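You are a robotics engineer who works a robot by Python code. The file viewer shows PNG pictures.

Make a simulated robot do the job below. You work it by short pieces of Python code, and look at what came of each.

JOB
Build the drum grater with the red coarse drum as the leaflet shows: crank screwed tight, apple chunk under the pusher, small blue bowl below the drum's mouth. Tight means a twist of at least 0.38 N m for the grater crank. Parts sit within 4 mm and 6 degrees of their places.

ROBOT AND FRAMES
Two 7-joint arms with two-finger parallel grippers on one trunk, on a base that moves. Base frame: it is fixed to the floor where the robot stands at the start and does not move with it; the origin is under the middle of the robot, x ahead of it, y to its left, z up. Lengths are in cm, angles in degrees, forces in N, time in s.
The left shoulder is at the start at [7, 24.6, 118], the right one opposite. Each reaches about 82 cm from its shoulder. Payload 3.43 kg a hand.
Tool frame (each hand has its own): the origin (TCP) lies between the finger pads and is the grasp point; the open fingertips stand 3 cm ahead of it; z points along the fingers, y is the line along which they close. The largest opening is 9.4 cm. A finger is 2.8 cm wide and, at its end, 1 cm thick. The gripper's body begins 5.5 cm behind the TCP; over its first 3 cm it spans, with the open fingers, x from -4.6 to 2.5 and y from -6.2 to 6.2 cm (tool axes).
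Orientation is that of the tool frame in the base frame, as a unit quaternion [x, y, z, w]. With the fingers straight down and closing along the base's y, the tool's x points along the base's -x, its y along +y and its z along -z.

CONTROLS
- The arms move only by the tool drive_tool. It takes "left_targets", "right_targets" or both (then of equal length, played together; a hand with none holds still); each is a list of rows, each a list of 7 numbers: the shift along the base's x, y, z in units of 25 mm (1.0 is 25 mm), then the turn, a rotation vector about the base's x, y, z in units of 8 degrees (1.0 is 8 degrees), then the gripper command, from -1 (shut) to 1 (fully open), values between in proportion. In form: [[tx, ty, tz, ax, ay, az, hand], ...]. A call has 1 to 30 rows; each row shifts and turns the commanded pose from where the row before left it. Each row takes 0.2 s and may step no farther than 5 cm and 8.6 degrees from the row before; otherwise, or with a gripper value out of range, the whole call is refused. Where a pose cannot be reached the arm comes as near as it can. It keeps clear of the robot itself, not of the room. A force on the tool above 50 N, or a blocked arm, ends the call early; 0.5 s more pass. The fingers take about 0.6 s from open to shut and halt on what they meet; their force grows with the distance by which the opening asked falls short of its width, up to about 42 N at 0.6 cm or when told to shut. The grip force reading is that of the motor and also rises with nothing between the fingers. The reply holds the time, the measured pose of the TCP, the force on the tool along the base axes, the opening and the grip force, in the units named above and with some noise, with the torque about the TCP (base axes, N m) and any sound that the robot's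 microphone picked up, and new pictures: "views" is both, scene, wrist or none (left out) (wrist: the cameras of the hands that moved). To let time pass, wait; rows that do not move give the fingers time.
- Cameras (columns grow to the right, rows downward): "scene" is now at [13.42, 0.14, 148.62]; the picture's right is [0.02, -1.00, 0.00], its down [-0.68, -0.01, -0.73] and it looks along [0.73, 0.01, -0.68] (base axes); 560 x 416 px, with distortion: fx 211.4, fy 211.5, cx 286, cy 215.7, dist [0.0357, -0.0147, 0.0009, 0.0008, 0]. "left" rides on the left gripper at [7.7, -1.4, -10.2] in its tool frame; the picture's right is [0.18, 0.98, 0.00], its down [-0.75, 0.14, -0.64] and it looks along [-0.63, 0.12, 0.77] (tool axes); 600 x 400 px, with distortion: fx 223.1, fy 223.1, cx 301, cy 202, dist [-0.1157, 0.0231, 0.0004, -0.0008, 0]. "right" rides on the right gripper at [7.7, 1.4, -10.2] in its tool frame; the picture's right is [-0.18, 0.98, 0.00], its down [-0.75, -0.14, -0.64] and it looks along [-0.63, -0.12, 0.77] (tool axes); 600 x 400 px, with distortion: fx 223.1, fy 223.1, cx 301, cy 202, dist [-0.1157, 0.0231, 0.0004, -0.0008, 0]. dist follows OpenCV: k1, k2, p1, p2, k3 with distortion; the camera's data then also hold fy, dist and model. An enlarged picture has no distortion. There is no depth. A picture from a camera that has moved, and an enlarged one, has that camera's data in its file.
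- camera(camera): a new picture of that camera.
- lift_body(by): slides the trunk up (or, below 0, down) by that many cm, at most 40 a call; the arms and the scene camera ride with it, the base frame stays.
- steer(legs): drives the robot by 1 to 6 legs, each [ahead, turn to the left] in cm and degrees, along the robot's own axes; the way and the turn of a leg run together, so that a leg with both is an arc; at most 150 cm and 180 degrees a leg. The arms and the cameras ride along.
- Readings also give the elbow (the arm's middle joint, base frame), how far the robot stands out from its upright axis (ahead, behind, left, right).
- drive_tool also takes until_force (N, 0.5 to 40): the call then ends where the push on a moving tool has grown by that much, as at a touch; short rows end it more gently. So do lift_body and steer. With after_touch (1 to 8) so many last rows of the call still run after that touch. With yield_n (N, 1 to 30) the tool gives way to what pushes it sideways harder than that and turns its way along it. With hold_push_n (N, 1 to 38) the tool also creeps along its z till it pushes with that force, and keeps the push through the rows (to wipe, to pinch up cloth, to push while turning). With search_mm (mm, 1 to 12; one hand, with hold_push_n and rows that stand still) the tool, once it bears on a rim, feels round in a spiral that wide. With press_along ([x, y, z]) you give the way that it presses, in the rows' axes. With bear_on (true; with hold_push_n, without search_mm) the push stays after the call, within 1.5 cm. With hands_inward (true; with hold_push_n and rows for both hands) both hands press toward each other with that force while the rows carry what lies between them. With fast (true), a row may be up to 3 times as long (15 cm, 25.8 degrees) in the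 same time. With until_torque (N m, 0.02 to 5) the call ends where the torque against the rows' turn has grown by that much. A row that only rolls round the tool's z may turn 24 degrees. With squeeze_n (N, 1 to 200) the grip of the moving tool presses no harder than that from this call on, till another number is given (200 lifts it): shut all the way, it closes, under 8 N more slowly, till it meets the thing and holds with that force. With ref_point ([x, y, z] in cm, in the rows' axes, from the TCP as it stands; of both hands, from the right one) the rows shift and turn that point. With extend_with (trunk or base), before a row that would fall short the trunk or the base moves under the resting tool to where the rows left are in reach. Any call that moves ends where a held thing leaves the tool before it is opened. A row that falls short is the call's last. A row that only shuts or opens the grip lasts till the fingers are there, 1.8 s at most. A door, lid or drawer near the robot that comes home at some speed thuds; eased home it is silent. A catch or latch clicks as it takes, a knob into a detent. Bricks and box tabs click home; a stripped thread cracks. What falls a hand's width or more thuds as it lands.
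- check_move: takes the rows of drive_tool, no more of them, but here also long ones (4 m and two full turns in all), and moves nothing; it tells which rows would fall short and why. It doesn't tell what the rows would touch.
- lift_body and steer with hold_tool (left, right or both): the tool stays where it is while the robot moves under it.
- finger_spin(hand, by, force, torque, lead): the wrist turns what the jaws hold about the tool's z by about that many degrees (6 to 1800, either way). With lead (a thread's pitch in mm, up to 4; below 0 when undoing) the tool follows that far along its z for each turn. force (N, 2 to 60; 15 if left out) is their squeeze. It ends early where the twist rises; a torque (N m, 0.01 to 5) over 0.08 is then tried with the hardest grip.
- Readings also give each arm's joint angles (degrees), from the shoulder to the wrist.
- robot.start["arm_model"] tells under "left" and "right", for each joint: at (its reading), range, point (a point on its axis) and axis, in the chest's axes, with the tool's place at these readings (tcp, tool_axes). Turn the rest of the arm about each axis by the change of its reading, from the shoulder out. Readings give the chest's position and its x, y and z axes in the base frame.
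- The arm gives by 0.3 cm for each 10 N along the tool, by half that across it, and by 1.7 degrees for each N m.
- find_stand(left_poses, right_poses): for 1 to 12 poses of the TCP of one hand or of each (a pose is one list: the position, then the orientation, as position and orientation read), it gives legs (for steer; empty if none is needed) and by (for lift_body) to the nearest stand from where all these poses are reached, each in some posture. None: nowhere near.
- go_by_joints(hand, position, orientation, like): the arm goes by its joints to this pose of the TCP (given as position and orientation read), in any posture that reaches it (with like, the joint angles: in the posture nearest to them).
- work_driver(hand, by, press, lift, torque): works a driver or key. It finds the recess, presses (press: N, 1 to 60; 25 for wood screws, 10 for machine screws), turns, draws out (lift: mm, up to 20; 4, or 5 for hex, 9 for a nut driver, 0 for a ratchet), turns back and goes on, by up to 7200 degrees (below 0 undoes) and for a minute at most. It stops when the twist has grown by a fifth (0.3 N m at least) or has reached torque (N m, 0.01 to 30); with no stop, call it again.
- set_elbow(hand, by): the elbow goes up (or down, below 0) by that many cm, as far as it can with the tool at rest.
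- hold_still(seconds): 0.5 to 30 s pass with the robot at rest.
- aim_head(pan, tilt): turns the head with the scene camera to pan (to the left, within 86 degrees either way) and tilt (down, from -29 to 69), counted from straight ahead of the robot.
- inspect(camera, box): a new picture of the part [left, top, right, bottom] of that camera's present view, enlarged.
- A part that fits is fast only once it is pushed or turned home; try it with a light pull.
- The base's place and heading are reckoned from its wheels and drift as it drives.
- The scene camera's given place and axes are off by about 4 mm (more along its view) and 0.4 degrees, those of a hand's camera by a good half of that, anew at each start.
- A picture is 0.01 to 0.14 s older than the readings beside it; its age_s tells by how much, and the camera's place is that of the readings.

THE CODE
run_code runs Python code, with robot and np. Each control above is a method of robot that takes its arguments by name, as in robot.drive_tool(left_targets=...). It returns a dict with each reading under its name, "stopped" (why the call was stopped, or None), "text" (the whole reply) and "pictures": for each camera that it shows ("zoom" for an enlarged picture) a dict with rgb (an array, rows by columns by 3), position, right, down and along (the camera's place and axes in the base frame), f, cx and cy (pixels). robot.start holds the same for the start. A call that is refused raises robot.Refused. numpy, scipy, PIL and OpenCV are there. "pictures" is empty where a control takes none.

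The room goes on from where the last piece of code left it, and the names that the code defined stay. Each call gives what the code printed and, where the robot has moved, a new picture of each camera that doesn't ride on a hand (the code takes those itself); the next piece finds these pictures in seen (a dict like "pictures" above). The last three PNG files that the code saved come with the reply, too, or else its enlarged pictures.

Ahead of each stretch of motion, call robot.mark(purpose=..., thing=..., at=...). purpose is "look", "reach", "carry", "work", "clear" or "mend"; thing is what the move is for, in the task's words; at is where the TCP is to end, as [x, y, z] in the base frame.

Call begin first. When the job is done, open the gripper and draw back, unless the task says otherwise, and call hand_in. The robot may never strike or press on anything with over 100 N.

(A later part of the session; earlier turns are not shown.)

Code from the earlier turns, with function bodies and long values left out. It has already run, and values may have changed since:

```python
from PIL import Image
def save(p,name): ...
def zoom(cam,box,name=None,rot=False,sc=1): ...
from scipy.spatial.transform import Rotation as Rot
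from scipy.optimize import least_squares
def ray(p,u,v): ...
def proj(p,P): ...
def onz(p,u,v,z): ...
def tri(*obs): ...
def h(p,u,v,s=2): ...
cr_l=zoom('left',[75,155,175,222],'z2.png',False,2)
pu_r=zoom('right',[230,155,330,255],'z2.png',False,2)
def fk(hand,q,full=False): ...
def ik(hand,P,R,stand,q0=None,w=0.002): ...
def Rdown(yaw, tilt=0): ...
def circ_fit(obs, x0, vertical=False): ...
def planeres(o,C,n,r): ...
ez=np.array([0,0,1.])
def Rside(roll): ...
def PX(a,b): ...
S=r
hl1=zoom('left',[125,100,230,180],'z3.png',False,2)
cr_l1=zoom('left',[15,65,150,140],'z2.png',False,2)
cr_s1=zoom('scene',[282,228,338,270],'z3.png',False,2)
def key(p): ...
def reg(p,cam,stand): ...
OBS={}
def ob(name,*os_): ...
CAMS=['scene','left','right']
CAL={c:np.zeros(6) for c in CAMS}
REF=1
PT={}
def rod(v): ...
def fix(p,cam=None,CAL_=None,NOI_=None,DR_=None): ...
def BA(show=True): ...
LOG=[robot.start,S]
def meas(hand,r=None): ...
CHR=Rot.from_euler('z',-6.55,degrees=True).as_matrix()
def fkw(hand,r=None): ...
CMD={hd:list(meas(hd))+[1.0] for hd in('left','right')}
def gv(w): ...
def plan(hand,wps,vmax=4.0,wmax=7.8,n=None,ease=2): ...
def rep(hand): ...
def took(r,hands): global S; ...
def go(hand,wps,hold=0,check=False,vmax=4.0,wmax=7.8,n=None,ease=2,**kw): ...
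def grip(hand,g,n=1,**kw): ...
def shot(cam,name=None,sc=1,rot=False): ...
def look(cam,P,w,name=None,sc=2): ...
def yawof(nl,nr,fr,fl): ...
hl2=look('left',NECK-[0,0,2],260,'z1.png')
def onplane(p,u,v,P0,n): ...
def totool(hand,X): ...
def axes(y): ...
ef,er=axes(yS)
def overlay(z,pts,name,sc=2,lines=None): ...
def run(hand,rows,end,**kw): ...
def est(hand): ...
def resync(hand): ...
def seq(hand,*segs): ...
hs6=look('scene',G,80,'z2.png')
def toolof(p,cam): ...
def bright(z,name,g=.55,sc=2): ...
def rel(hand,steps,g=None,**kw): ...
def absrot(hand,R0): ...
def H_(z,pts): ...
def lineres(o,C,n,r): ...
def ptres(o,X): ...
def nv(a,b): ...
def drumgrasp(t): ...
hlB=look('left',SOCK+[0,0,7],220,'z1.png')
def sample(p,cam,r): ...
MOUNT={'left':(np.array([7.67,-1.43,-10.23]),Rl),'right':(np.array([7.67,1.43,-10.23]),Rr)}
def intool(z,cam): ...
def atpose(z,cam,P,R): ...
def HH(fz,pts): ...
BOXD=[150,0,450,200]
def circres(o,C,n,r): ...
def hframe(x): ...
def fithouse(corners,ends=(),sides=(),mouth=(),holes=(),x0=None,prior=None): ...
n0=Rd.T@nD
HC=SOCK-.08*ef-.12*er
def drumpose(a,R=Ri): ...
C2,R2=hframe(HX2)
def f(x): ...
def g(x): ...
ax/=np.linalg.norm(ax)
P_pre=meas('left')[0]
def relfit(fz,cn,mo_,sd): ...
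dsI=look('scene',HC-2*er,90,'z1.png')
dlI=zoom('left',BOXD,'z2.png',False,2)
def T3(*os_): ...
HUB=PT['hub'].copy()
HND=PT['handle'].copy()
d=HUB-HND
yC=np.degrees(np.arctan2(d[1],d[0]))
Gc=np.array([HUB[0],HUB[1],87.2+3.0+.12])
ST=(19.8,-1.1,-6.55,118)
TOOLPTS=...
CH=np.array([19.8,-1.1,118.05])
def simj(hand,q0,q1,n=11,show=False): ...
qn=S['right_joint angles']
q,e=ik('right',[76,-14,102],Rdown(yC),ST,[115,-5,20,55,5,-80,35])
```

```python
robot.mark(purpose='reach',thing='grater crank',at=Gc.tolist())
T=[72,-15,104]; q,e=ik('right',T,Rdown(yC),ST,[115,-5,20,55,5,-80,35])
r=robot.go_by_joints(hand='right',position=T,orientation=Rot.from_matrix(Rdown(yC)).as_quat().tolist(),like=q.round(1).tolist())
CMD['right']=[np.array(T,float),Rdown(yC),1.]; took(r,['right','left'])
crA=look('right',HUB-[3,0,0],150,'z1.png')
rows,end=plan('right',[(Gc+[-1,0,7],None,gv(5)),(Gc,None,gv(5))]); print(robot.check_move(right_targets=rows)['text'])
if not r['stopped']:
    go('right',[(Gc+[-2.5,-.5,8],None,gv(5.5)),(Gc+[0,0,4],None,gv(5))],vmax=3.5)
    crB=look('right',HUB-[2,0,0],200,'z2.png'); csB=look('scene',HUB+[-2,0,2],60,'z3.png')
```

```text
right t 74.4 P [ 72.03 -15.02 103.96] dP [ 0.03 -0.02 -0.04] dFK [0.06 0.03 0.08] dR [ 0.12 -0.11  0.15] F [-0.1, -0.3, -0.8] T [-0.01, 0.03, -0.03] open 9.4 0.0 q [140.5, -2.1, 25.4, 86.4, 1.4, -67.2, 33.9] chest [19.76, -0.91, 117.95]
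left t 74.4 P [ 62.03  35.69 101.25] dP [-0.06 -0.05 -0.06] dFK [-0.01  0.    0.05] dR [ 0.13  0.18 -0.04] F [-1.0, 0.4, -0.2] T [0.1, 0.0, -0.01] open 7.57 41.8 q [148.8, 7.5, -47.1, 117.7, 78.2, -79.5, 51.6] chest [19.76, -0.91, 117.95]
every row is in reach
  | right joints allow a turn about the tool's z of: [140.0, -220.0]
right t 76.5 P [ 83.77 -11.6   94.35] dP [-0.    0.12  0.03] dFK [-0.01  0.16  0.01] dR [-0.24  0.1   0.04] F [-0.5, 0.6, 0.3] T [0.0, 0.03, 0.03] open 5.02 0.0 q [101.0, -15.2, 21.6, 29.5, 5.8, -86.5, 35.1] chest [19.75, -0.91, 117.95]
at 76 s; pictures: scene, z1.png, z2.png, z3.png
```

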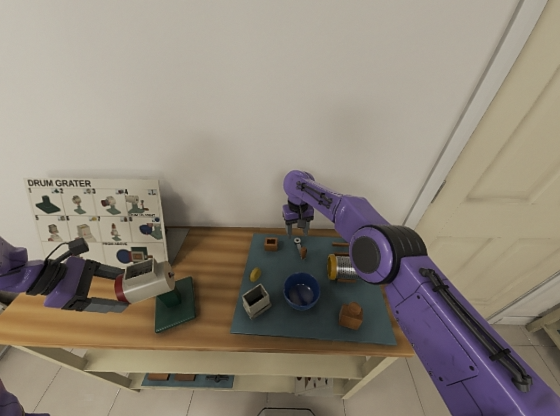

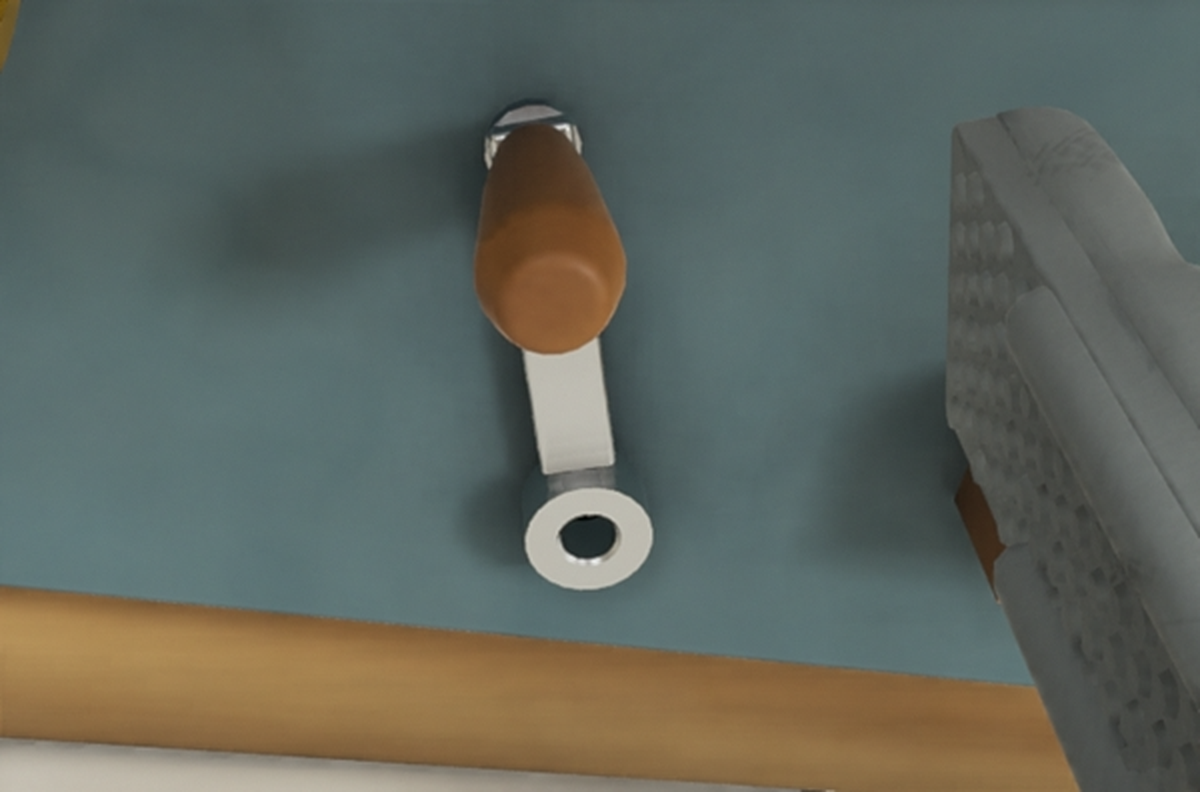

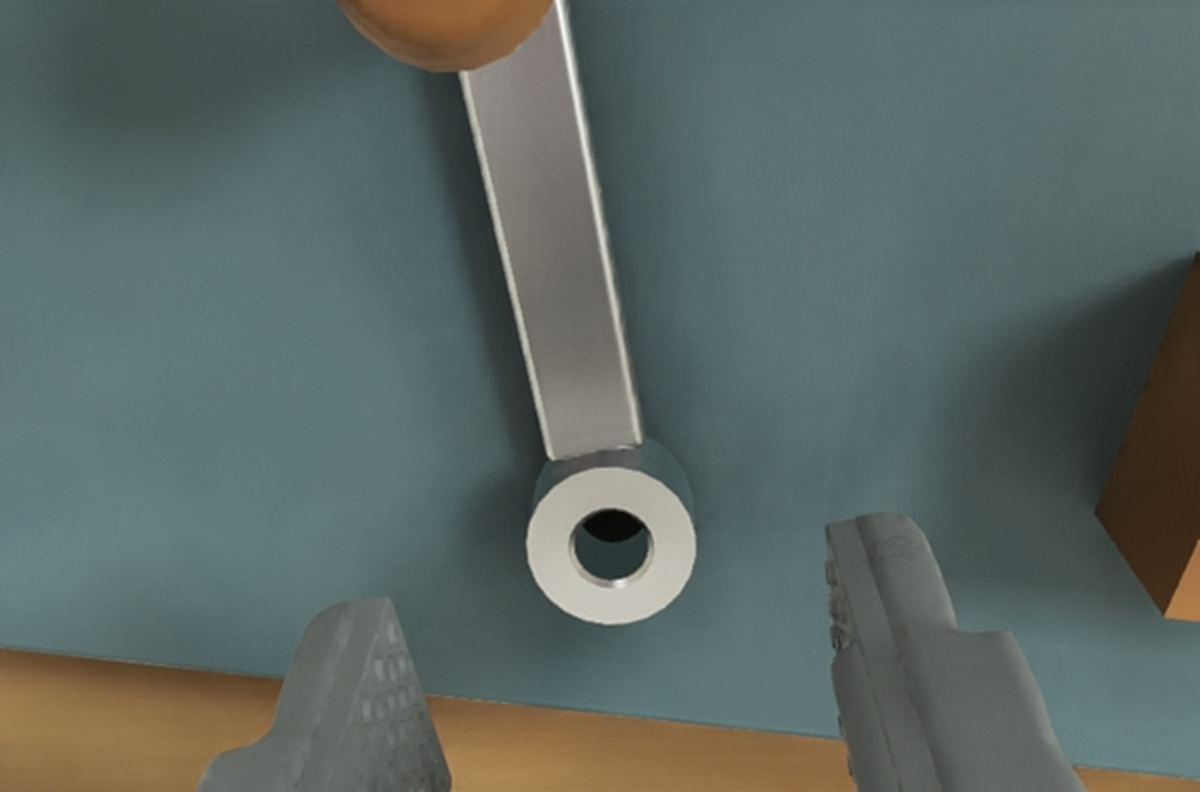

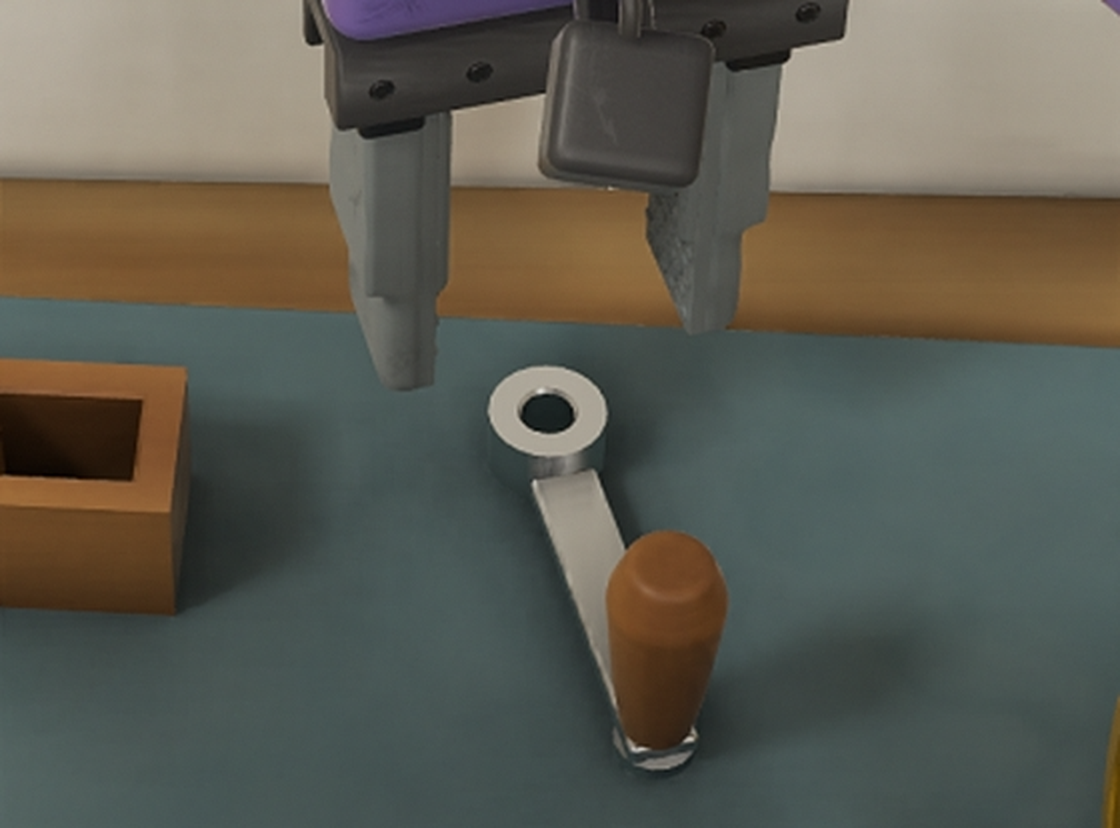

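```python
ob('hub',(crA,589,539),(crB,611,545)); ob('handle',(crA,556,298)); ob('blk_br',(crA,953,497),(crB,1095,513)); ob('blk_tr',(crB,1166,617))
BA(['hub','handle','blk'])
def fingerpt(z,cam,u,v,y): return onplane(*h(intool(z,cam),u,v),[0,y,0],np.array([0,1.,0]))
for z,u,v,y in [(crA,953,127,4.7),(crA,948,424,4.7),(crB,390,597,-2.51),(crB,452,785,-2.51),(crB,825,523,2.51),(pu_r,177,54,-4.7),(pu_r,291,305,-4.7)]: print('right',fingerpt(z,'right',u,v,y),onplane(*h(intool(z,'right'),u,v),[0,0,2.7],ez))
for z,u,v,y in [(hl2,857,545,3.745),(hl2,800,680,3.745),(hl2,362,457,-3.745),(hlB,958,575,4.7),(hlB,885,735,4.7),(hlB,221,444,-4.7),(hl1,1138,398,-4.7)]: print('left',fingerpt(z,'left',u,v,y),onplane(*h(intool(z,'left'),u,v),[0,0,2.7],ez))
fz=intool(crB,'right'); ho=HH(fz,[(526,546),(552,488),(612,466),(672,490),(696,546),(670,603),(611,625),(550,601)])
s=least_squares(lambda x:[circres(o,x,ez,1.2) for o in ho],[0,0,5.7]); print('hub in tool by size',s.x,s.fun)
print('hub in tool by height',onplane(*h(fz,611,545),[0,0,94.34-PT['hub'][2]],ez))
```

```text
hub [ 83.72 -11.9   88.09] [0.12 0.11 0.21] [ 1.   1.3  0.6  0.4 96.2]
handle [ 76.3  -12.99  92.15] [0.11 0.11 0.19] [1.  1.  1.6 0.7 3.2]
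blk_tr [80.69 -4.05 89.78] [0.1  0.09 0.19] [0.7 1.1 1.8 2.1]
blk_br [80.7  -4.1  86.52] [0.1  0.09 0.2 ] [ 1.4  0.7  3.3 73.3  0.2]
blk_bl [81.3   0.45 86.58] [0.1  0.09 0.2 ] [0.8 0.6]
blk_tl [81.21  0.5  89.92] [0.17 0.08 0.24] [0. 0.]
scene [ 0.06  0.15 -1.07 -0.13  0.12  0.36] [0.15 0.15 0.28 0.07 0.12 0.12]
left [-0.04 -0.16  0.09 -0.14 -0.21  0.09] [0.09 0.12 0.14 0.09 0.11 0.11]
right [-0.01 -0.15 -0.51  0.07 -0.17 -0.27] [0.13 0.14 0.18 0.13 0.13 0.14]
{1: array([0., 0., 0.]), 0: array([0.09, 0.14, 0.3 ])} rms px 11.610038102470552
right [1.75 4.7  2.53] [1.66 4.74 2.7 ]
right [-1.08  4.7   2.48] [-1.24  4.75  2.7 ]
right [ 1.98 -2.51  2.1 ] [ 1.69 -2.7   2.7 ]
right [-0.66 -2.51  1.98] [-1.16 -2.74  2.7 ]
right [1.73 2.51 2.64] [1.7  2.51 2.7 ]
right [ 1.93 -4.7   2.18] [ 1.68 -4.95  2.7 ]
right [-0.73 -4.7   2.17] [-1.1  -4.96  2.7 ]
left [1.55 3.75 2.52] [1.46 3.82 2.7 ]
left [-1.14  3.75  2.57] [-1.23  3.8   2.7 ]
left [ 1.65 -3.75  2.44] [ 1.52 -3.79  2.7 ]
left [1.46 4.7  2.66] [1.44 4.72 2.7 ]
left [-1.2   4.7   2.64] [-1.25  4.73  2.7 ]
left [ 1.53 -4.7   2.68] [ 1.52 -4.7   2.7 ]
left [ 1.53 -4.7   2.69] [ 1.52 -4.7   2.7 ]
hub in tool by size [ 0.55 -0.27  5.39] [-0.01 -0.    0.    0.01 -0.01 -0.01  0.    0.01]
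hub in tool by height [ 0.2  -0.35  6.25]
at 76 s; pictures: none, as the robot has not moved
```

```python
OBS['blk_fbr']=[OBS['blk_br'].pop(),OBS['blk_br'].pop()]; OBS['blk_ftr']=[OBS['blk_tr'].pop()]; ob('blk_ftr',(csB,187,368)); ob('blk_tr',(csB,170,513)); ob('blk_br',(csB,176,614)); ob('hub',(csB,548,411))
for c in CAMS: CAL[c]=np.zeros(6)
BA(['hub','handle','blk','s_','n_','p_'])
for z,u,v,y in [(crA,953,127,4.7),(crA,948,424,4.7),(crB,390,597,-2.51),(crB,452,785,-2.51),(crB,825,523,2.51),(pu_r,177,54,-4.7),(pu_r,291,305,-4.7)]: print('right',fingerpt(z,'right',u,v,y),onplane(*h(intool(z,'right'),u,v),[0,0,2.7],ez))
for z,u,v,y in [(hl2,857,545,3.745),(hl2,800,680,3.745),(hl2,362,457,-3.745),(hlB,958,575,4.7),(hlB,885,735,4.7),(hlB,221,444,-4.7),(hl1,1138,398,-4.7)]: print('left',fingerpt(z,'left',u,v,y),onplane(*h(intool(z,'left'),u,v),[0,0,2.7],ez))
fz=intool(crB,'right'); ho=HH(fz,[(526,546),(552,488),(612,466),(672,490),(696,546),(670,603),(611,625),(550,601)])
s=least_squares(lambda x:[circres(o,x,ez,1.2) for o in ho],[0,0,5.7]); print('hub in tool by size',s.x,s.fun)
print('hub in tool by height',onplane(*h(fz,611,545),[0,0,94.34-PT['hub'][2]],ez))
```

```text
s_nl [62.93 28.6  95.49] [0.11 0.12 0.17] [0.4 0.2 0.  0.5]
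s_nr [64.06 24.98 95.48] [0.11 0.11 0.17] [0.5 0.6 0.5 0.3]
s_fr [66.9  25.87 95.5 ] [0.11 0.11 0.17] [0.1 0.2 0.1]
s_fl [65.76 29.49 95.51] [0.11 0.12 0.18] [0.2 0.3 0.2]
s_mid [62.93 28.59 92.28] [0.11 0.12 0.18] [0.6 0.3 0.9 0.2]
p_n [57.85  4.65 93.81] [0.11 0.09 0.16] [1.3 1.2 1.2 0.4 0.4]
p_r [60.88 -0.49 93.79] [0.11 0.09 0.16] [0.8 0.5 0.6 0.3 0.2]
p_f [64.58  1.7  93.8 ] [0.1  0.08 0.16] [0.6 0.4 0.5 0.1 0.5]
p_l [61.53  6.83 93.8 ] [0.1  0.08 0.16] [0.4 0.4 0.5 0.3 0.3]
hub [ 83.71 -11.7   88.61] [0.1  0.1  0.18] [0.4 0.3 0.3 0.1 0.2 0.4]
handle [ 76.35 -12.79  92.66] [0.09 0.1  0.17] [0.4 1.6 1.1 0.2 0.2]
blk_tr [80.46 -3.88 90.41] [0.09 0.09 0.17] [1.  0.2 0.2 0.9]
blk_br [80.47 -3.89 87.22] [0.09 0.09 0.18] [0.4 0.6 0.3 0.1]
blk_bl [81.16  0.54 87.22] [0.09 0.08 0.18] [0.5 0.4]
blk_tl [81.13  0.56 90.44] [0.16 0.08 0.22] [0.2 0.1]
n_nl [ 81.27   3.07 100.79] [0.07 0.07 0.15] [0.7 0.4 0.5 0.4]
n_nr [ 80.32  -2.83 100.77] [0.08 0.08 0.15] [1.6 1.4 0.4 0.1]
n_fr [ 84.53  -3.52 100.77] [0.08 0.08 0.15] [0.6 0.5 0.3 0.1]
n_fl [ 85.49   2.37 100.77] [0.07 0.07 0.15] [0.7 0.2 0.2]
blk_fbr [84.24 -4.38 86.9 ] [0.14 0.11 0.25] [0.2 0.2]
blk_ftr [84.14 -4.46 90.3 ] [0.11 0.09 0.17] [0.  0.1]
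scene [ 0.16 -0.09 -0.46 -0.14 -0.08  0.24] [0.15 0.14 0.23 0.07 0.11 0.1 ]
left [-0.13  0.04  0.08 -0.   -0.11 -0.04] [0.08 0.1  0.12 0.08 0.1  0.1 ]
right [ 0.09  0.04  0.06  0.09  0.16 -0.04] [0.12 0.12 0.13 0.11 0.12 0.12]
{1: array([0., 0., 0.]), 0: array([ 0.3 , -0.08,  0.34])} rms px 0.5378230729355302
right [1.41 4.7  2.42] [1.27 4.77 2.7 ]
right [-1.33  4.7   2.36] [-1.57  4.79  2.7 ]
right [ 1.29 -2.51  2.76] [ 1.32 -2.49  2.7 ]
right [-1.42 -2.51  2.64] [-1.46 -2.53  2.7 ]
right [1.79 2.51 1.72] [1.31 2.59 2.7 ]
right [ 1.29 -4.7   2.74] [ 1.31 -4.68  2.7 ]
right [-1.42 -4.7   2.74] [-1.39 -4.68  2.7 ]
left [1.38 3.75 2.51] [1.29 3.82 2.7 ]
left [-1.31  3.75  2.55] [-1.42  3.81  2.7 ]
left [ 1.64 -3.75  2.06] [ 1.33 -3.86  2.7 ]
left [1.31 4.7  2.63] [1.28 4.73 2.7 ]
left [-1.36  4.7   2.6 ] [-1.43  4.75  2.7 ]
left [ 1.48 -4.7   2.38] [ 1.33 -4.78  2.7 ]
left [ 1.48 -4.7   2.39] [ 1.33 -4.78  2.7 ]
hub in tool by size [ 0.01 -0.14  5.72] [-0.01 -0.    0.    0.01 -0.01 -0.    0.    0.01]
hub in tool by height [ 0.06 -0.14  5.73]
at 76 s; pictures: none, as the robot has not moved
```

```python
R=CMD['right'][1]
go('right',[(CMD['right'][0]+R@[.06,-.17,4.03],None,gv(3.6))],vmax=1.5)
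grip('right',-1)
BOXC=[230,60,390,180]
crC=zoom('right',BOXC,'z1.png',False,2); reg(crC,'right',REF); csC=look('scene',HUB+[-2,0,2],50,'z2.png')
```

```text
| right joints allow a turn about the tool's z of: [140.0, -210.0]
right t 78.1 P [ 83.85 -11.89  90.49] dP [0.11 0.01 0.2 ] dFK [ 0.05  0.08 -0.03] dR [-0.24  0.1  -0.08] F [0.5, -0.1, -0.7] T [0.03, -0.02, -0.03] open 3.51 0.0 q [94.0, -16.1, 20.0, 23.6, 4.7, -85.2, 33.7] chest [19.76, -0.91, 117.95]
  | left_mean force: [-0.5, 1.12, 0.38]
  | right_mean force: [0.1, 0.22, 0.12]
  | right joints allow a turn about the tool's z of: [140.0, -210.0]
right t 78.7 P [ 83.62 -11.69  90.21] dP [-0.12  0.21 -0.08] dFK [-0.04  0.16 -0.01] dR [-0.25  0.21 -0.08] F [-0.1, 0.3, 0.2] T [0.0, 0.0, 0.01] open 2.29 42.1 q [94.7, -16.0, 20.0, 24.9, 4.5, -84.4, 33.6] chest [19.76, -0.91, 117.95]
at 79 s; pictures: scene, z1.png, z2.png
```

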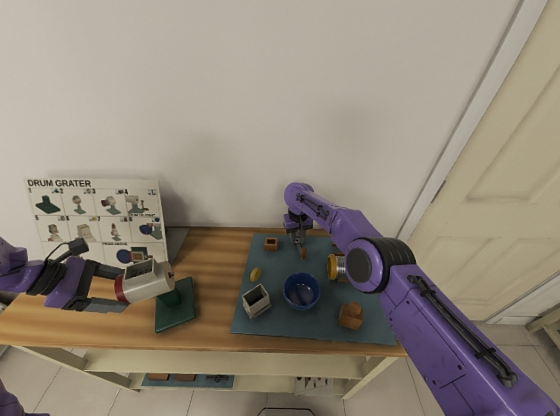

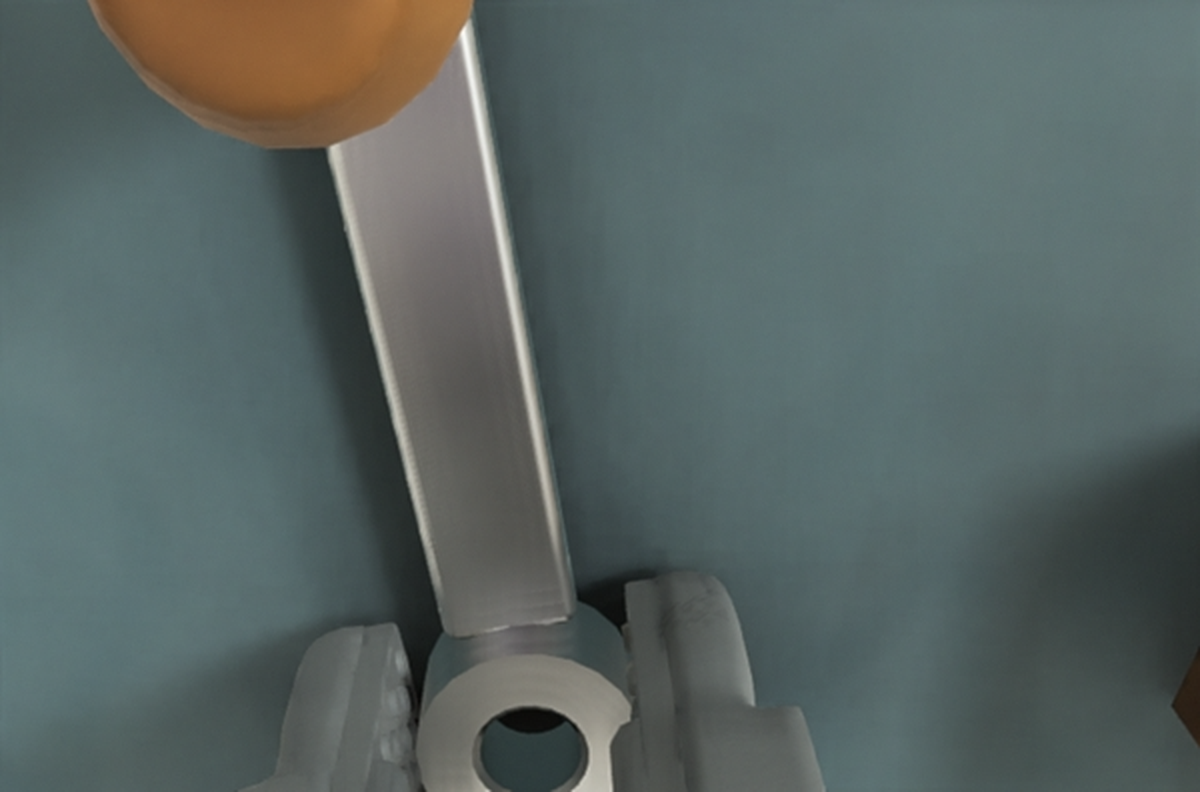

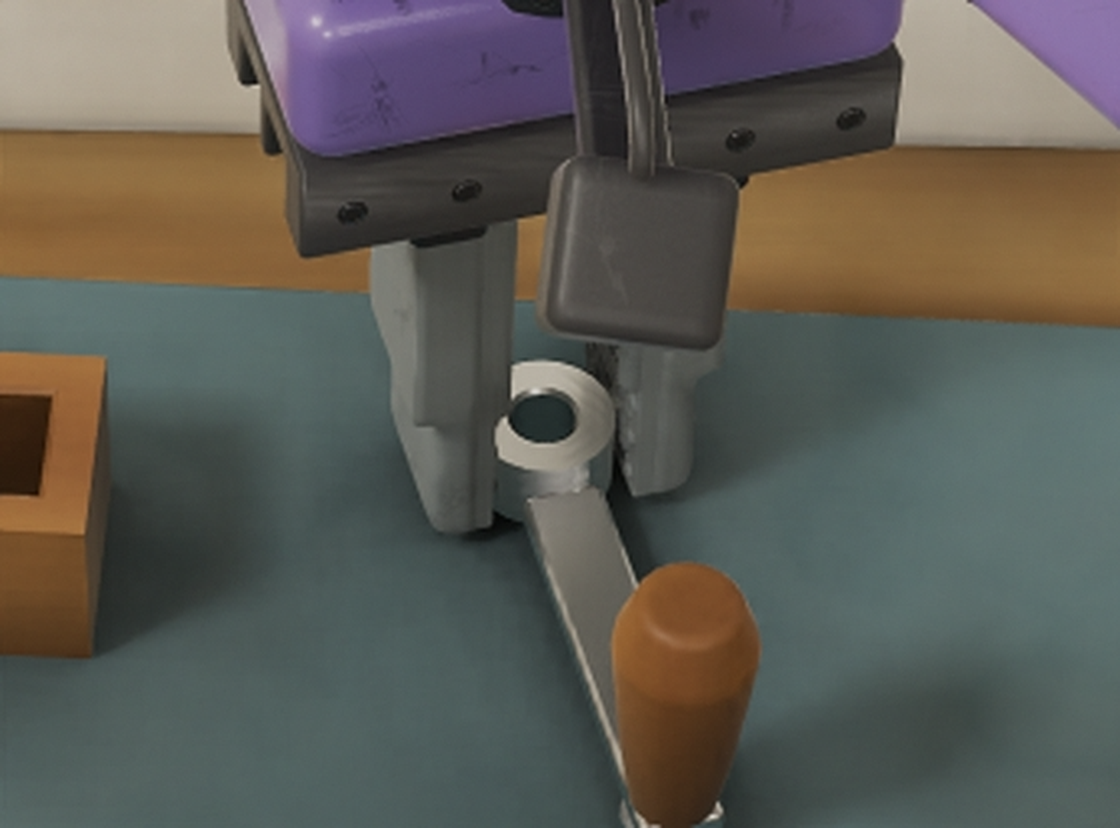

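```python
fI=fix(dsI)
cs=[('nl',h(fI,261,407)),('nr',h(fI,620,297)),('fr',h(fI,626,125)),('fl',h(fI,288,224))]
HX3=fithouse(cs,HH(fI,[(772,158),(744,240),(780,410),(853,524),(884,440),(845,255)]),HH(fI,[(400,673),(620,600),(830,531),(720,174)]),HH(fI,[(244,440),(266,555),(320,655)]),(),prior=lambda x:[(x[2]-100.3)*.5])
C3,R3=hframe(HX3)
print('stud tip',R3.T@(onplane(*h(fI,873,323),C3,R3[:,0])-C3),R3.T@(onz(*h(fI,873,323),C3[2])-C3))
P,R=meas('left'); print('drum by left tool',R3.T@(P+R@(np.array([.26,-.03,1.66])+11.45*n0)-C3),np.degrees(R3.T@R@n0), R@n0)
fz=intool(crC,'right'); ho=HH(fz,[(417,750),(445,690),(490,662),(530,654),(580,665),(620,697),(424,788)])
s=least_squares(lambda x:[circres(o,x,ez,1.2) for o in ho],[0,0,1.7]); print('hub in tool by size',s.x,s.fun, onplane(*h(fz,531,753),[0,0,1.7],ez))
cam_s=look('scene',meas('right')[0]+meas('right')[1]@[8.5,1.5,-11.2],40)
cam_l=look('scene',meas('left')[0]+meas('left')[1]@[8.5,-1.5,-11.2],64)
def boxlines(C,R,hs_):
    L=[]
    for i in range(3):
        j,k=[a for a in range(3) if a!=i]
        for sj in(-1,1):
            for sk in(-1,1):
                a=np.zeros(3);a[j]=sj*hs_[j];a[k]=sk*hs_[k];b=a.copy();a[i]=-hs_[i];b[i]=hs_[i];L.append([C+R@a,C+R@b])
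    return L
def cambox(hand,r=None,back=1.25,hs_=(1.3,1.3,1.1)):
    P,R=meas(hand,r); o,Rc=MOUNT[hand]; return boxlines(P+R@(o-back*Rc[:,2]),R@Rc,hs_)
overlay(cam_s,[],'z1.png',lines=cambox('right')); overlay(cam_l,[],'z2.png',lines=cambox('left'))
r6=[r for r in LOG if abs(r['time']-13.2)<.05][0]; overlay(hs6,[],'z3.png',lines=cambox('left',r6))
```

```text
house: off ef,er,z [  0.01  -0.   100.3 ] rot about ef,er,z [ 0.09  0.3  -0.65] rms 0.024
stud tip [ 0.    3.84 -0.09] [-0.08  3.87  0.01]
drum by left tool [-0.19  3.7  -0.24] [ 0.6  57.29  0.15] [ 0.3  -0.95  0.  ]
hub in tool by size [-0.15 -0.01  2.04] [-0.01 -0.02 -0.    0.02  0.01 -0.02  0.01] [0.11 0.05 1.7 ]
at 79 s; pictures: z1.png, z2.png, z3.png
```

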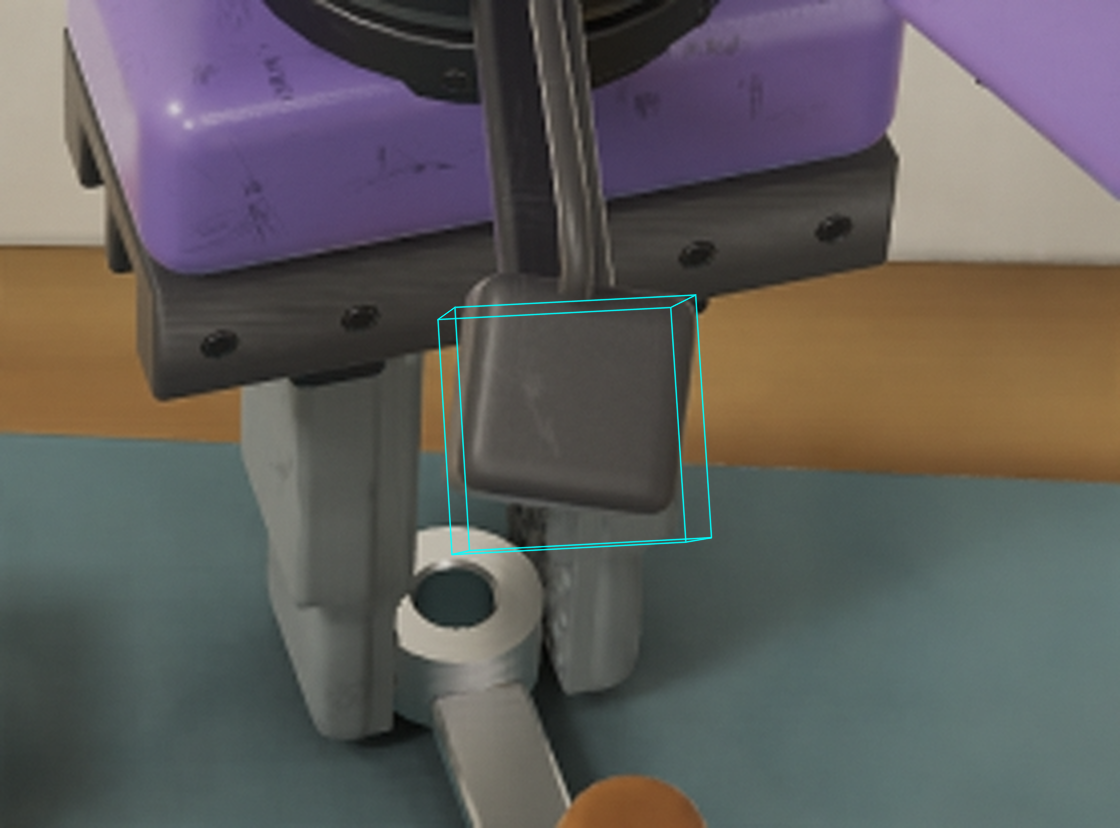

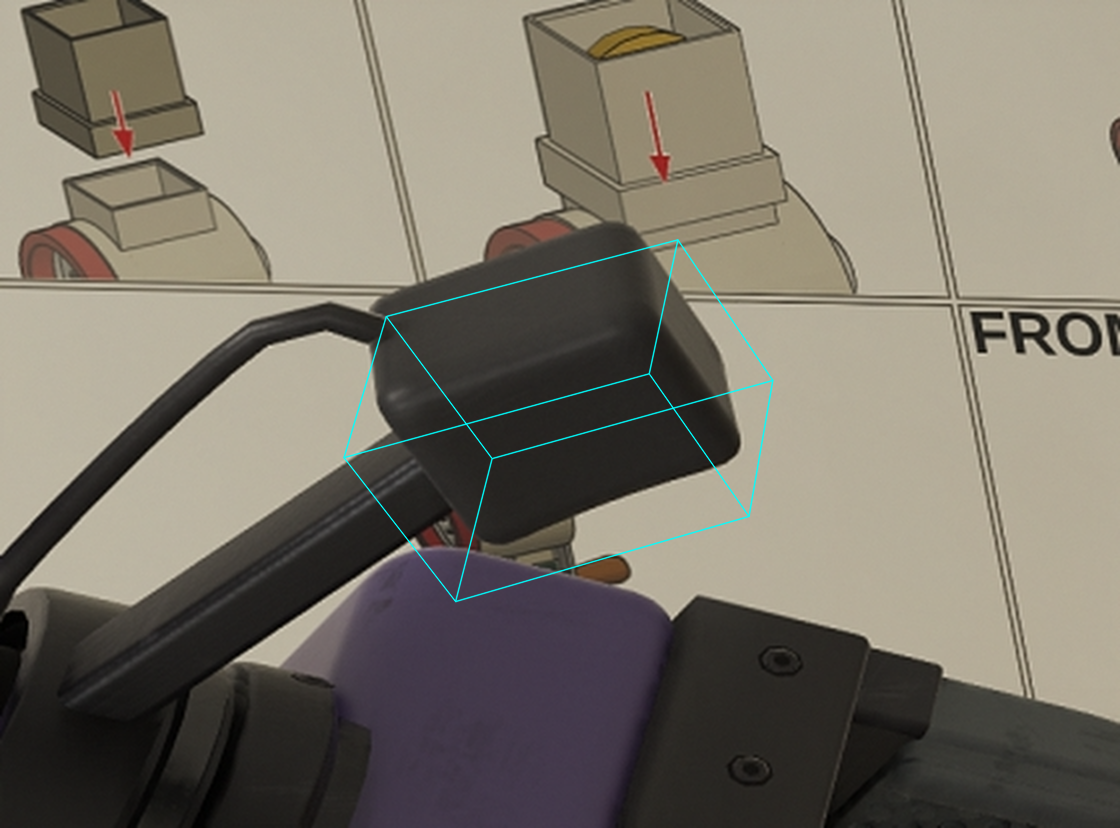

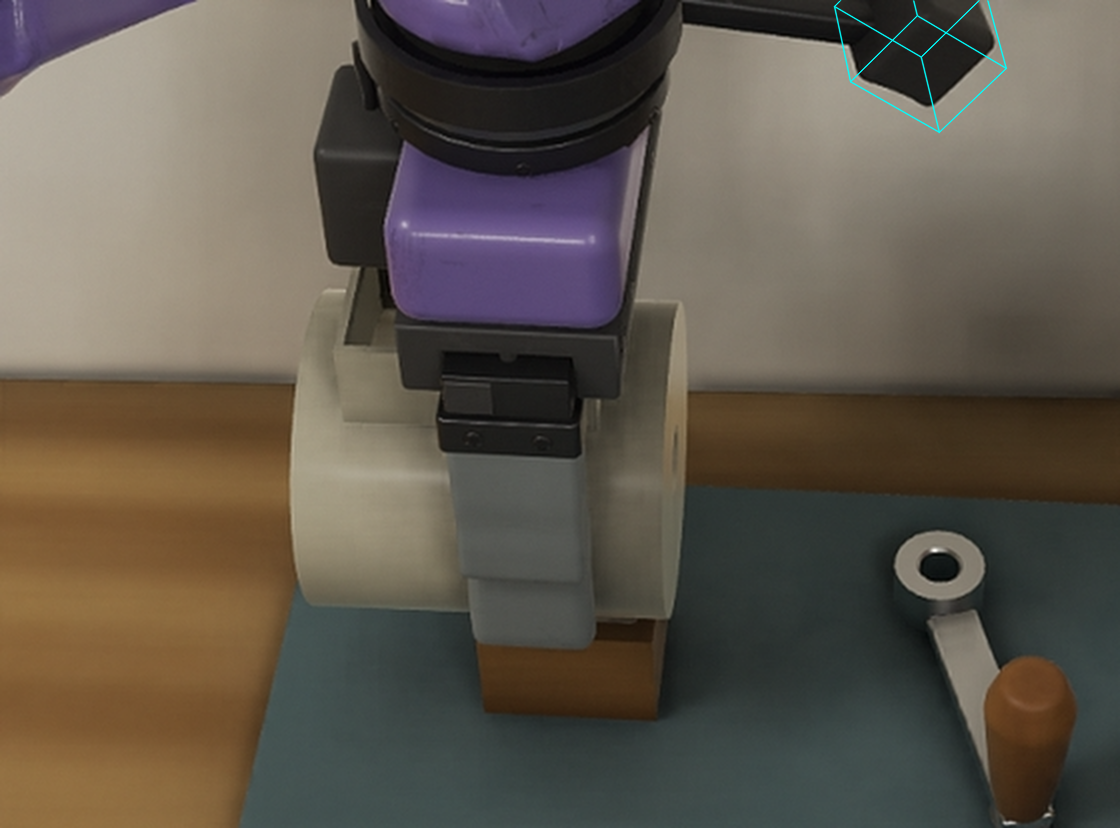

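```python
fA,aA=axes(17.2); AXC=C3.copy(); AXC[2]=100.27; AXC-=.04*fA
def Rside(roll): return np.stack([ez,fA,-aA],1)@Rot.from_euler('z',roll,degrees=True).as_matrix()
R0=CMD['right'][1]; sw=np.cross(R0[:,2],-aA); sw=sw/np.linalg.norm(sw)*np.pi/2
Rsw=rod(sw)@R0; roll0=np.degrees(np.arctan2(Rsw[:,0]@fA,Rsw[:,0]@ez)); print(roll0)
def carry(rollE):
    def RR(s_,t_): return rod(sw*s_)@R0@Rot.from_euler('z',(rollE-roll0)*t_,degrees=True).as_matrix()
    return [(CMD['right'][0]+[0,0,2.5],RR(0,0),None),([82,-9,99],RR(.12,.14),None),([75.5,5,104.5],RR(.58,.62),None),(AXC+10.5*aA+[0,0,.5],RR(1,1),None),(AXC+8.1*aA,RR(1,1),None)]
def simrows(hand,rows,pts=TOOLPTS,every=2):
    P,R,_=CMD[hand]; q=S[hand+'_joint angles']
    for i,r_ in enumerate(rows):
        P=P+np.array(r_[:3])*2.5; R=rod(np.radians(np.array(r_[3:6])*8))@R; X=P+pts@R.T
        q,e=ik(hand,P,R,ST,q)
        if i%every==0 or i==len(rows)-1: print(i,P,'zmin',X[:,2].min().round(1),'wall',(X[:,0]-(93.55+.122*X[:,1])).max().round(1),'wrist',(P-19*R[:,2]).round(0),q.round(0),round(e,2))
rows,end=plan('right',carry(-225),wmax=8.3,ease=1); print(len(rows)); simrows('right',rows,np.r_[TOOLPTS*[1,.7,1],[[8.5,0,3.2],[8.5,0,-2.3]]])
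for rl in (-215,-225,-235,-245,-255):
    rows,end=plan('right',carry(rl),wmax=8.3,ease=1); print(rl,len(rows),robot.check_move(right_targets=rows)['text'])
```

```text
-81.36886215621729
23
0 [ 83.74 -11.9   92.24] zmin 89.0 wall -2.7 wrist [ 84. -12. 111.] [ 99. -15.  21.  29.   5. -84.  34.] 0.0
2 [ 82.73 -10.26  97.55] zmin 94.1 wall -3.0 wrist [ 83. -13. 116.] [108. -12.  25.  38.  11. -85.  20.] 0.0
4 [ 81.35  -7.74 100.01] zmin 95.9 wall -4.3 wrist [ 82. -13. 118.] [113.  -8.  30.  46.  13. -80.   4.] 0.0
6 [ 80.1   -5.07 101.71] zmin 96.3 wall -5.9 wrist [ 81. -13. 119.] [116.  -4.  36.  54.  12. -73. -12.] 0.0
8 [ 78.83  -2.17 103.06] zmin 96.5 wall -7.6 wrist [ 80. -12. 119.] [115.  -0.  42.  58.  14. -70. -27.] 0.0
10 [ 77.51   0.86 104.  ] zmin 96.4 wall -9.4 wrist [ 80. -12. 118.] [112.   1.  49.  58.  15. -70. -42.] 0.0
12 [ 76.08   3.88 104.46] zmin 96.1 wall -11.1 wrist [ 80. -10. 117.] [106.   1.  55.  55.  17. -74. -55.] 0.0
14 [ 74.5    6.69 104.37] zmin 95.5 wall -11.6 wrist [ 78.  -9. 115.] [103.   3.  60.  58.  18. -68. -72.] 0.0
16 [ 72.77   9.13 103.68] zmin 94.8 wall -12.2 wrist [ 77.  -8. 111.] [ 96.   6.  67.  64.  16. -60. -92.] 0.0
18 [ 70.9   11.77 102.6 ] zmin 94.5 wall -12.8 wrist [ 75.  -6. 107.] [  87.    6.   74.   64.   16.  -58. -111.] 0.0
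20 [ 68.9   15.26 101.33] zmin 92.7 wall -13.7 wrist [ 74.  -3. 103.] [  77.    1.   81.   59.   16.  -61. -128.] 0.0
22 [ 67.29  19.51 100.27] zmin 91.5 wall -15.2 wrist [ 73.   1. 100.] [  72.   -7.   83.   50.   17.  -64. -135.] 0.0
-215 22 every row is in reach
-225 23 every row is in reach
-235 24 every row is in reach
-245 25 every row is in reach
-255 26 every row is in reach
at 79 s; pictures: scene
```

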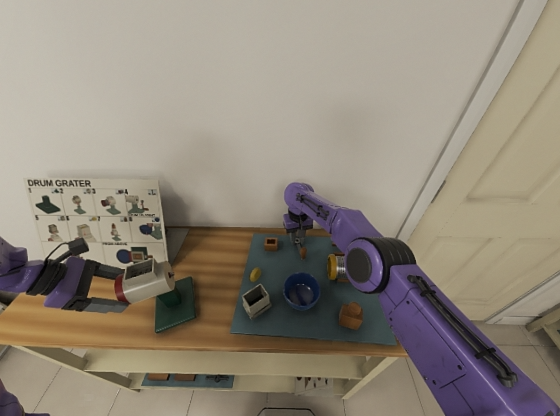

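```python
robot.mark(purpose='carry',thing='grater crank',at=(AXC+6.7*aA).tolist())
BOXH=[210,90,390,210]
cr0=zoom('right',BOXH); reg(cr0,'right',REF)
go('right',carry(-235),wmax=8.2,ease=2)
print(S['right_elbow']); rep('left')
cr1=zoom('right',BOXH,'z1.png',False,2); reg(cr1,'right',REF)
cs1=look('scene',AXC+4.5*aA,44,'z2.png'); rr1=shot('right','z3.png',2)
```

```text
| right joints allow a turn about the tool's z of: [330.0, -50.0]
right t 84.2 P [ 67.37  19.74 100.26] dP [ 0.08  0.23 -0.01] dFK [ 0.09  0.21 -0.04] dR [0.12 0.25 0.07] F [-0.3, 0.0, -1.3] T [0.01, 0.04, 0.01] open 2.29 42.0 q [66.8, -8.0, 93.3, 49.0, 3.3, -66.0, -139.1] chest [19.76, -0.89, 117.95]
[50.3, -22.7, 106.66]
left t 84.2 P [ 62.03  35.69 101.24] dP [-0.06 -0.05 -0.07] dFK [ 0.   -0.05  0.01] dR [ 0.09 -0.06  0.03] F [-1.3, 0.9, 0.9] T [0.02, 0.0, -0.02] open 7.57 42.5 q [148.8, 7.6, -47.0, 117.7, 78.2, -79.5, 51.6] chest [19.76, -0.89, 117.95]
at 84 s; pictures: scene, z1.png, z2.png, z3.png
```

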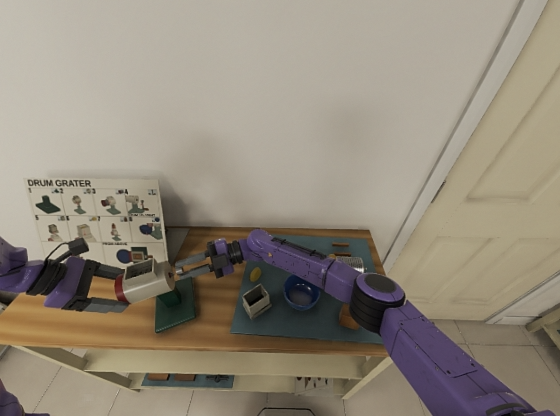

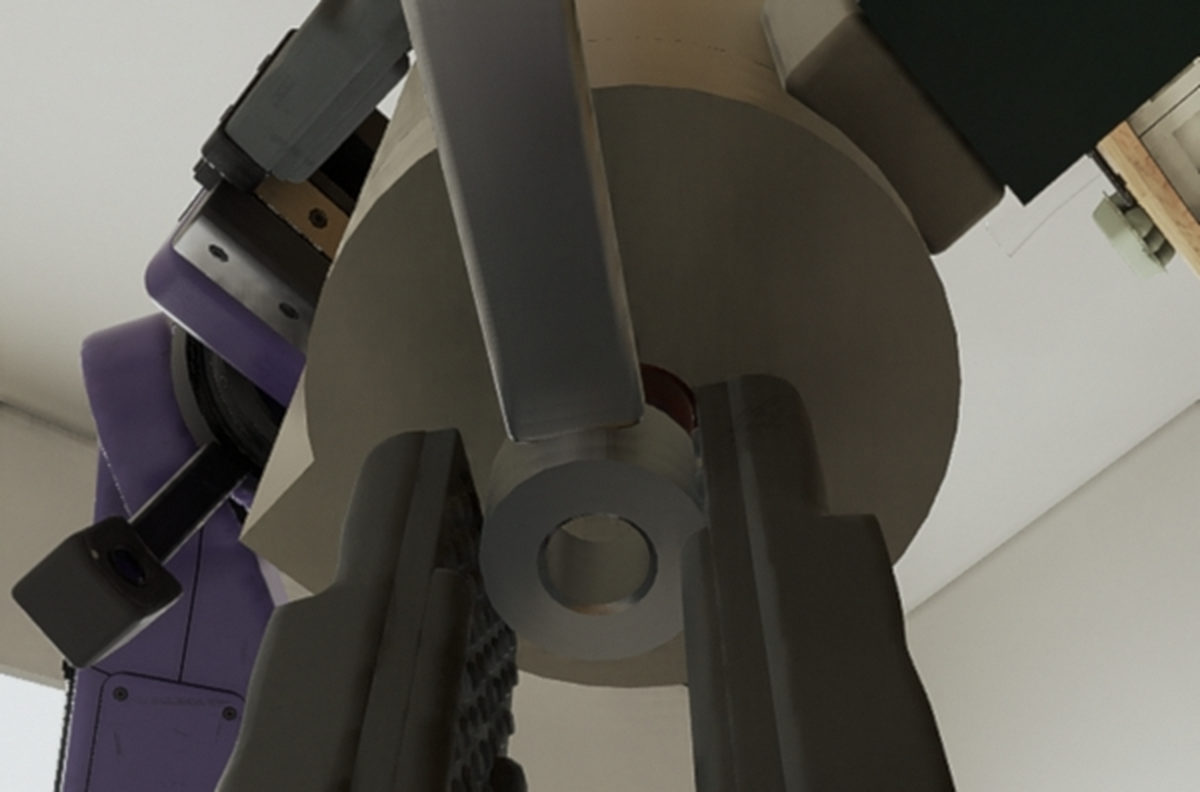

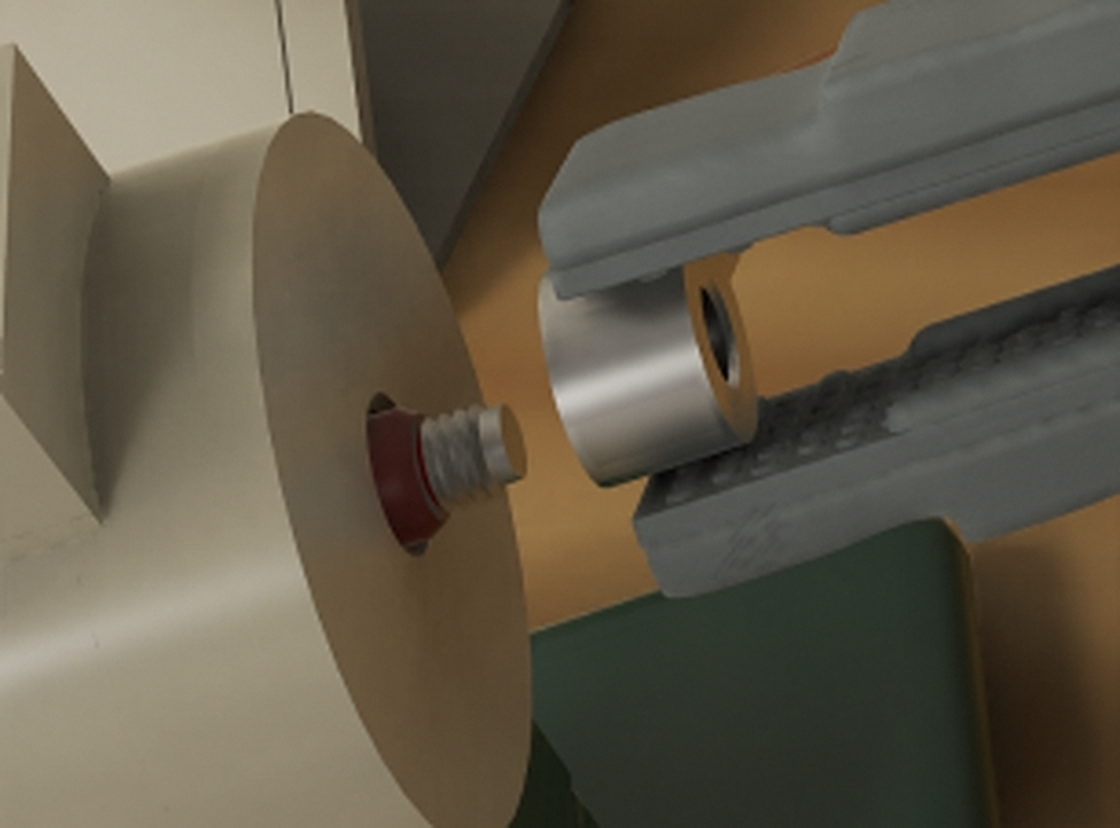

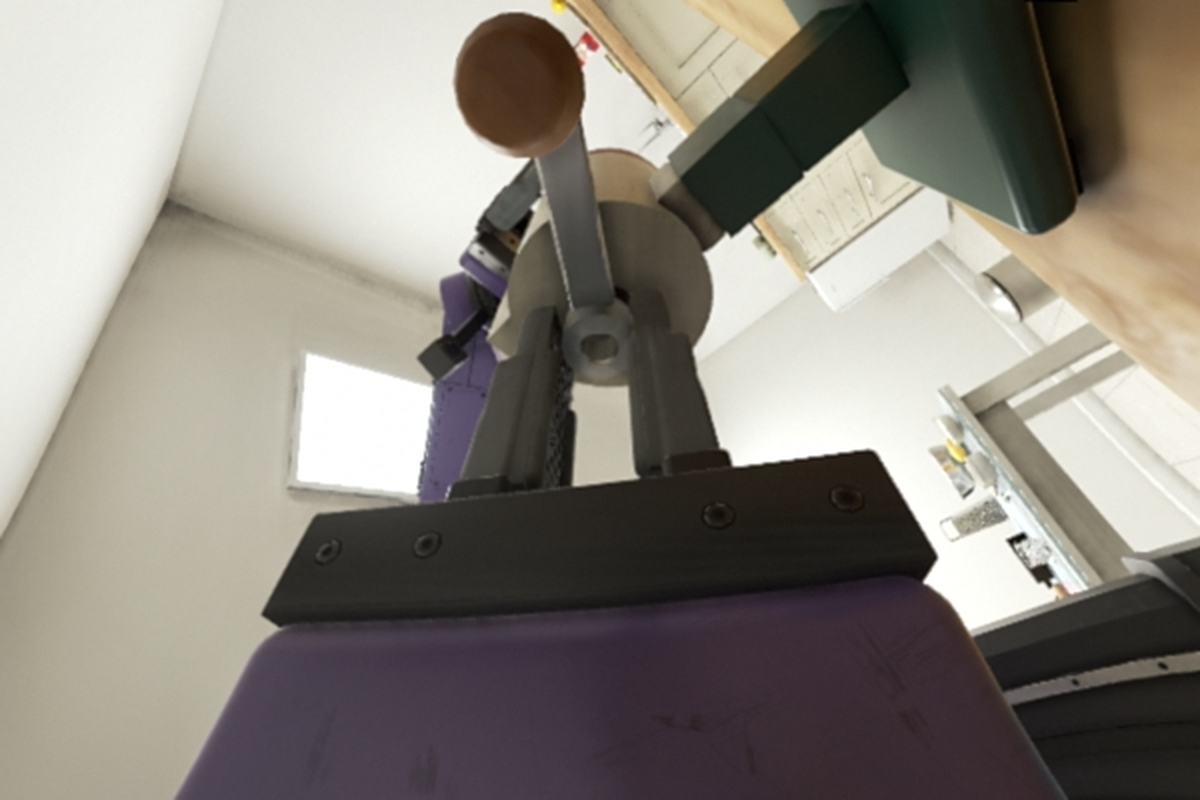

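```python
fz=intool(cr1,'right')
ho=HH(fz,[(480,560),(497,508),(540,472),(595,459),(660,476),(702,520),(500,612),(545,648),(600,660),(660,645)])
s=least_squares(lambda x:[circres(o,x,ez,1.2) for o in ho],[0,0,1.7]); print('hub top in tool by size',s.x,s.fun); 
hc_=h(fz,597,563)
for z in (1.6,1.7,1.8): print(onplane(*hc_,[0,0,z],ez))
eo=HH(fz,[(305,380),(325,280),(375,203),(432,153),(600,88),(680,90),(770,112),(860,163),(940,270),(960,380),(945,475),(900,560),(530,674),(600,686),(680,686)])
s=least_squares(lambda x:[circres(o,x,ez,3.88) for o in eo],[0,0,5]); print('housing end in tool',s.x,s.fun); E=s.x
bo=HH(fz,[(648,364),(675,375),(693,395)]); print([circres(o,E,ez,.72) for o in bo])
R=CMD['right'][1]; B=np.stack([fA,aA,ez],1); print('house - tool axis in f,a,z',B.T@R@E)
fs=fix(cs1); vd=B.T@(AXC+4*aA-fs['position']); m=np.array([-vd[2],0,vd[0]]); m/=np.linalg.norm(m); print(m)
for nm,(u,v) in {'stud tip':(512,442),'hole':(397,474),'hub top':(720,337),'hub low edge':(735,446),'hub low edge2':(608,486)}.items():
    X=B.T@(onplane(*h(fs,u,v),AXC,B@np.array([vd[0],0,vd[2]]))-AXC); print(nm,'across',(X@m).round(2),'a',X[1].round(2))
Image.fromarray(np.hstack([cr0['rgb'],(255*(cr1['rgb']/255.)**.6).astype(np.uint8)])).save('z1.png')
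```

```text
hub top in tool by size [-0.12  0.    2.01] [ 0.   -0.    0.01  0.01  0.   -0.02 -0.02 -0.    0.01  0.01]
[0.16 0.06 1.6 ]
[0.1  0.04 1.7 ]
[0.03 0.03 1.8 ]
housing end in tool [-0.26  0.4   5.03] [ 0.    0.03  0.   -0.02 -0.01 -0.02 -0.01  0.02  0.02 -0.02 -0.01  0.   -0.01 -0.02  0.02]
[np.float64(0.14241169080512375), np.float64(0.14168462376382368), np.float64(0.12432335379060598)]
house - tool axis in f,a,z [-0.44 -5.03 -0.18]
[0.78 0.   0.63]
stud tip across -0.02 a 3.89
hole across 0.03 a 2.78
hub top across 0.36 a 6.03
hub low edge across -0.78 a 5.91
hub low edge2 across -0.76 a 4.65
at 84 s; pictures: z1.png
```

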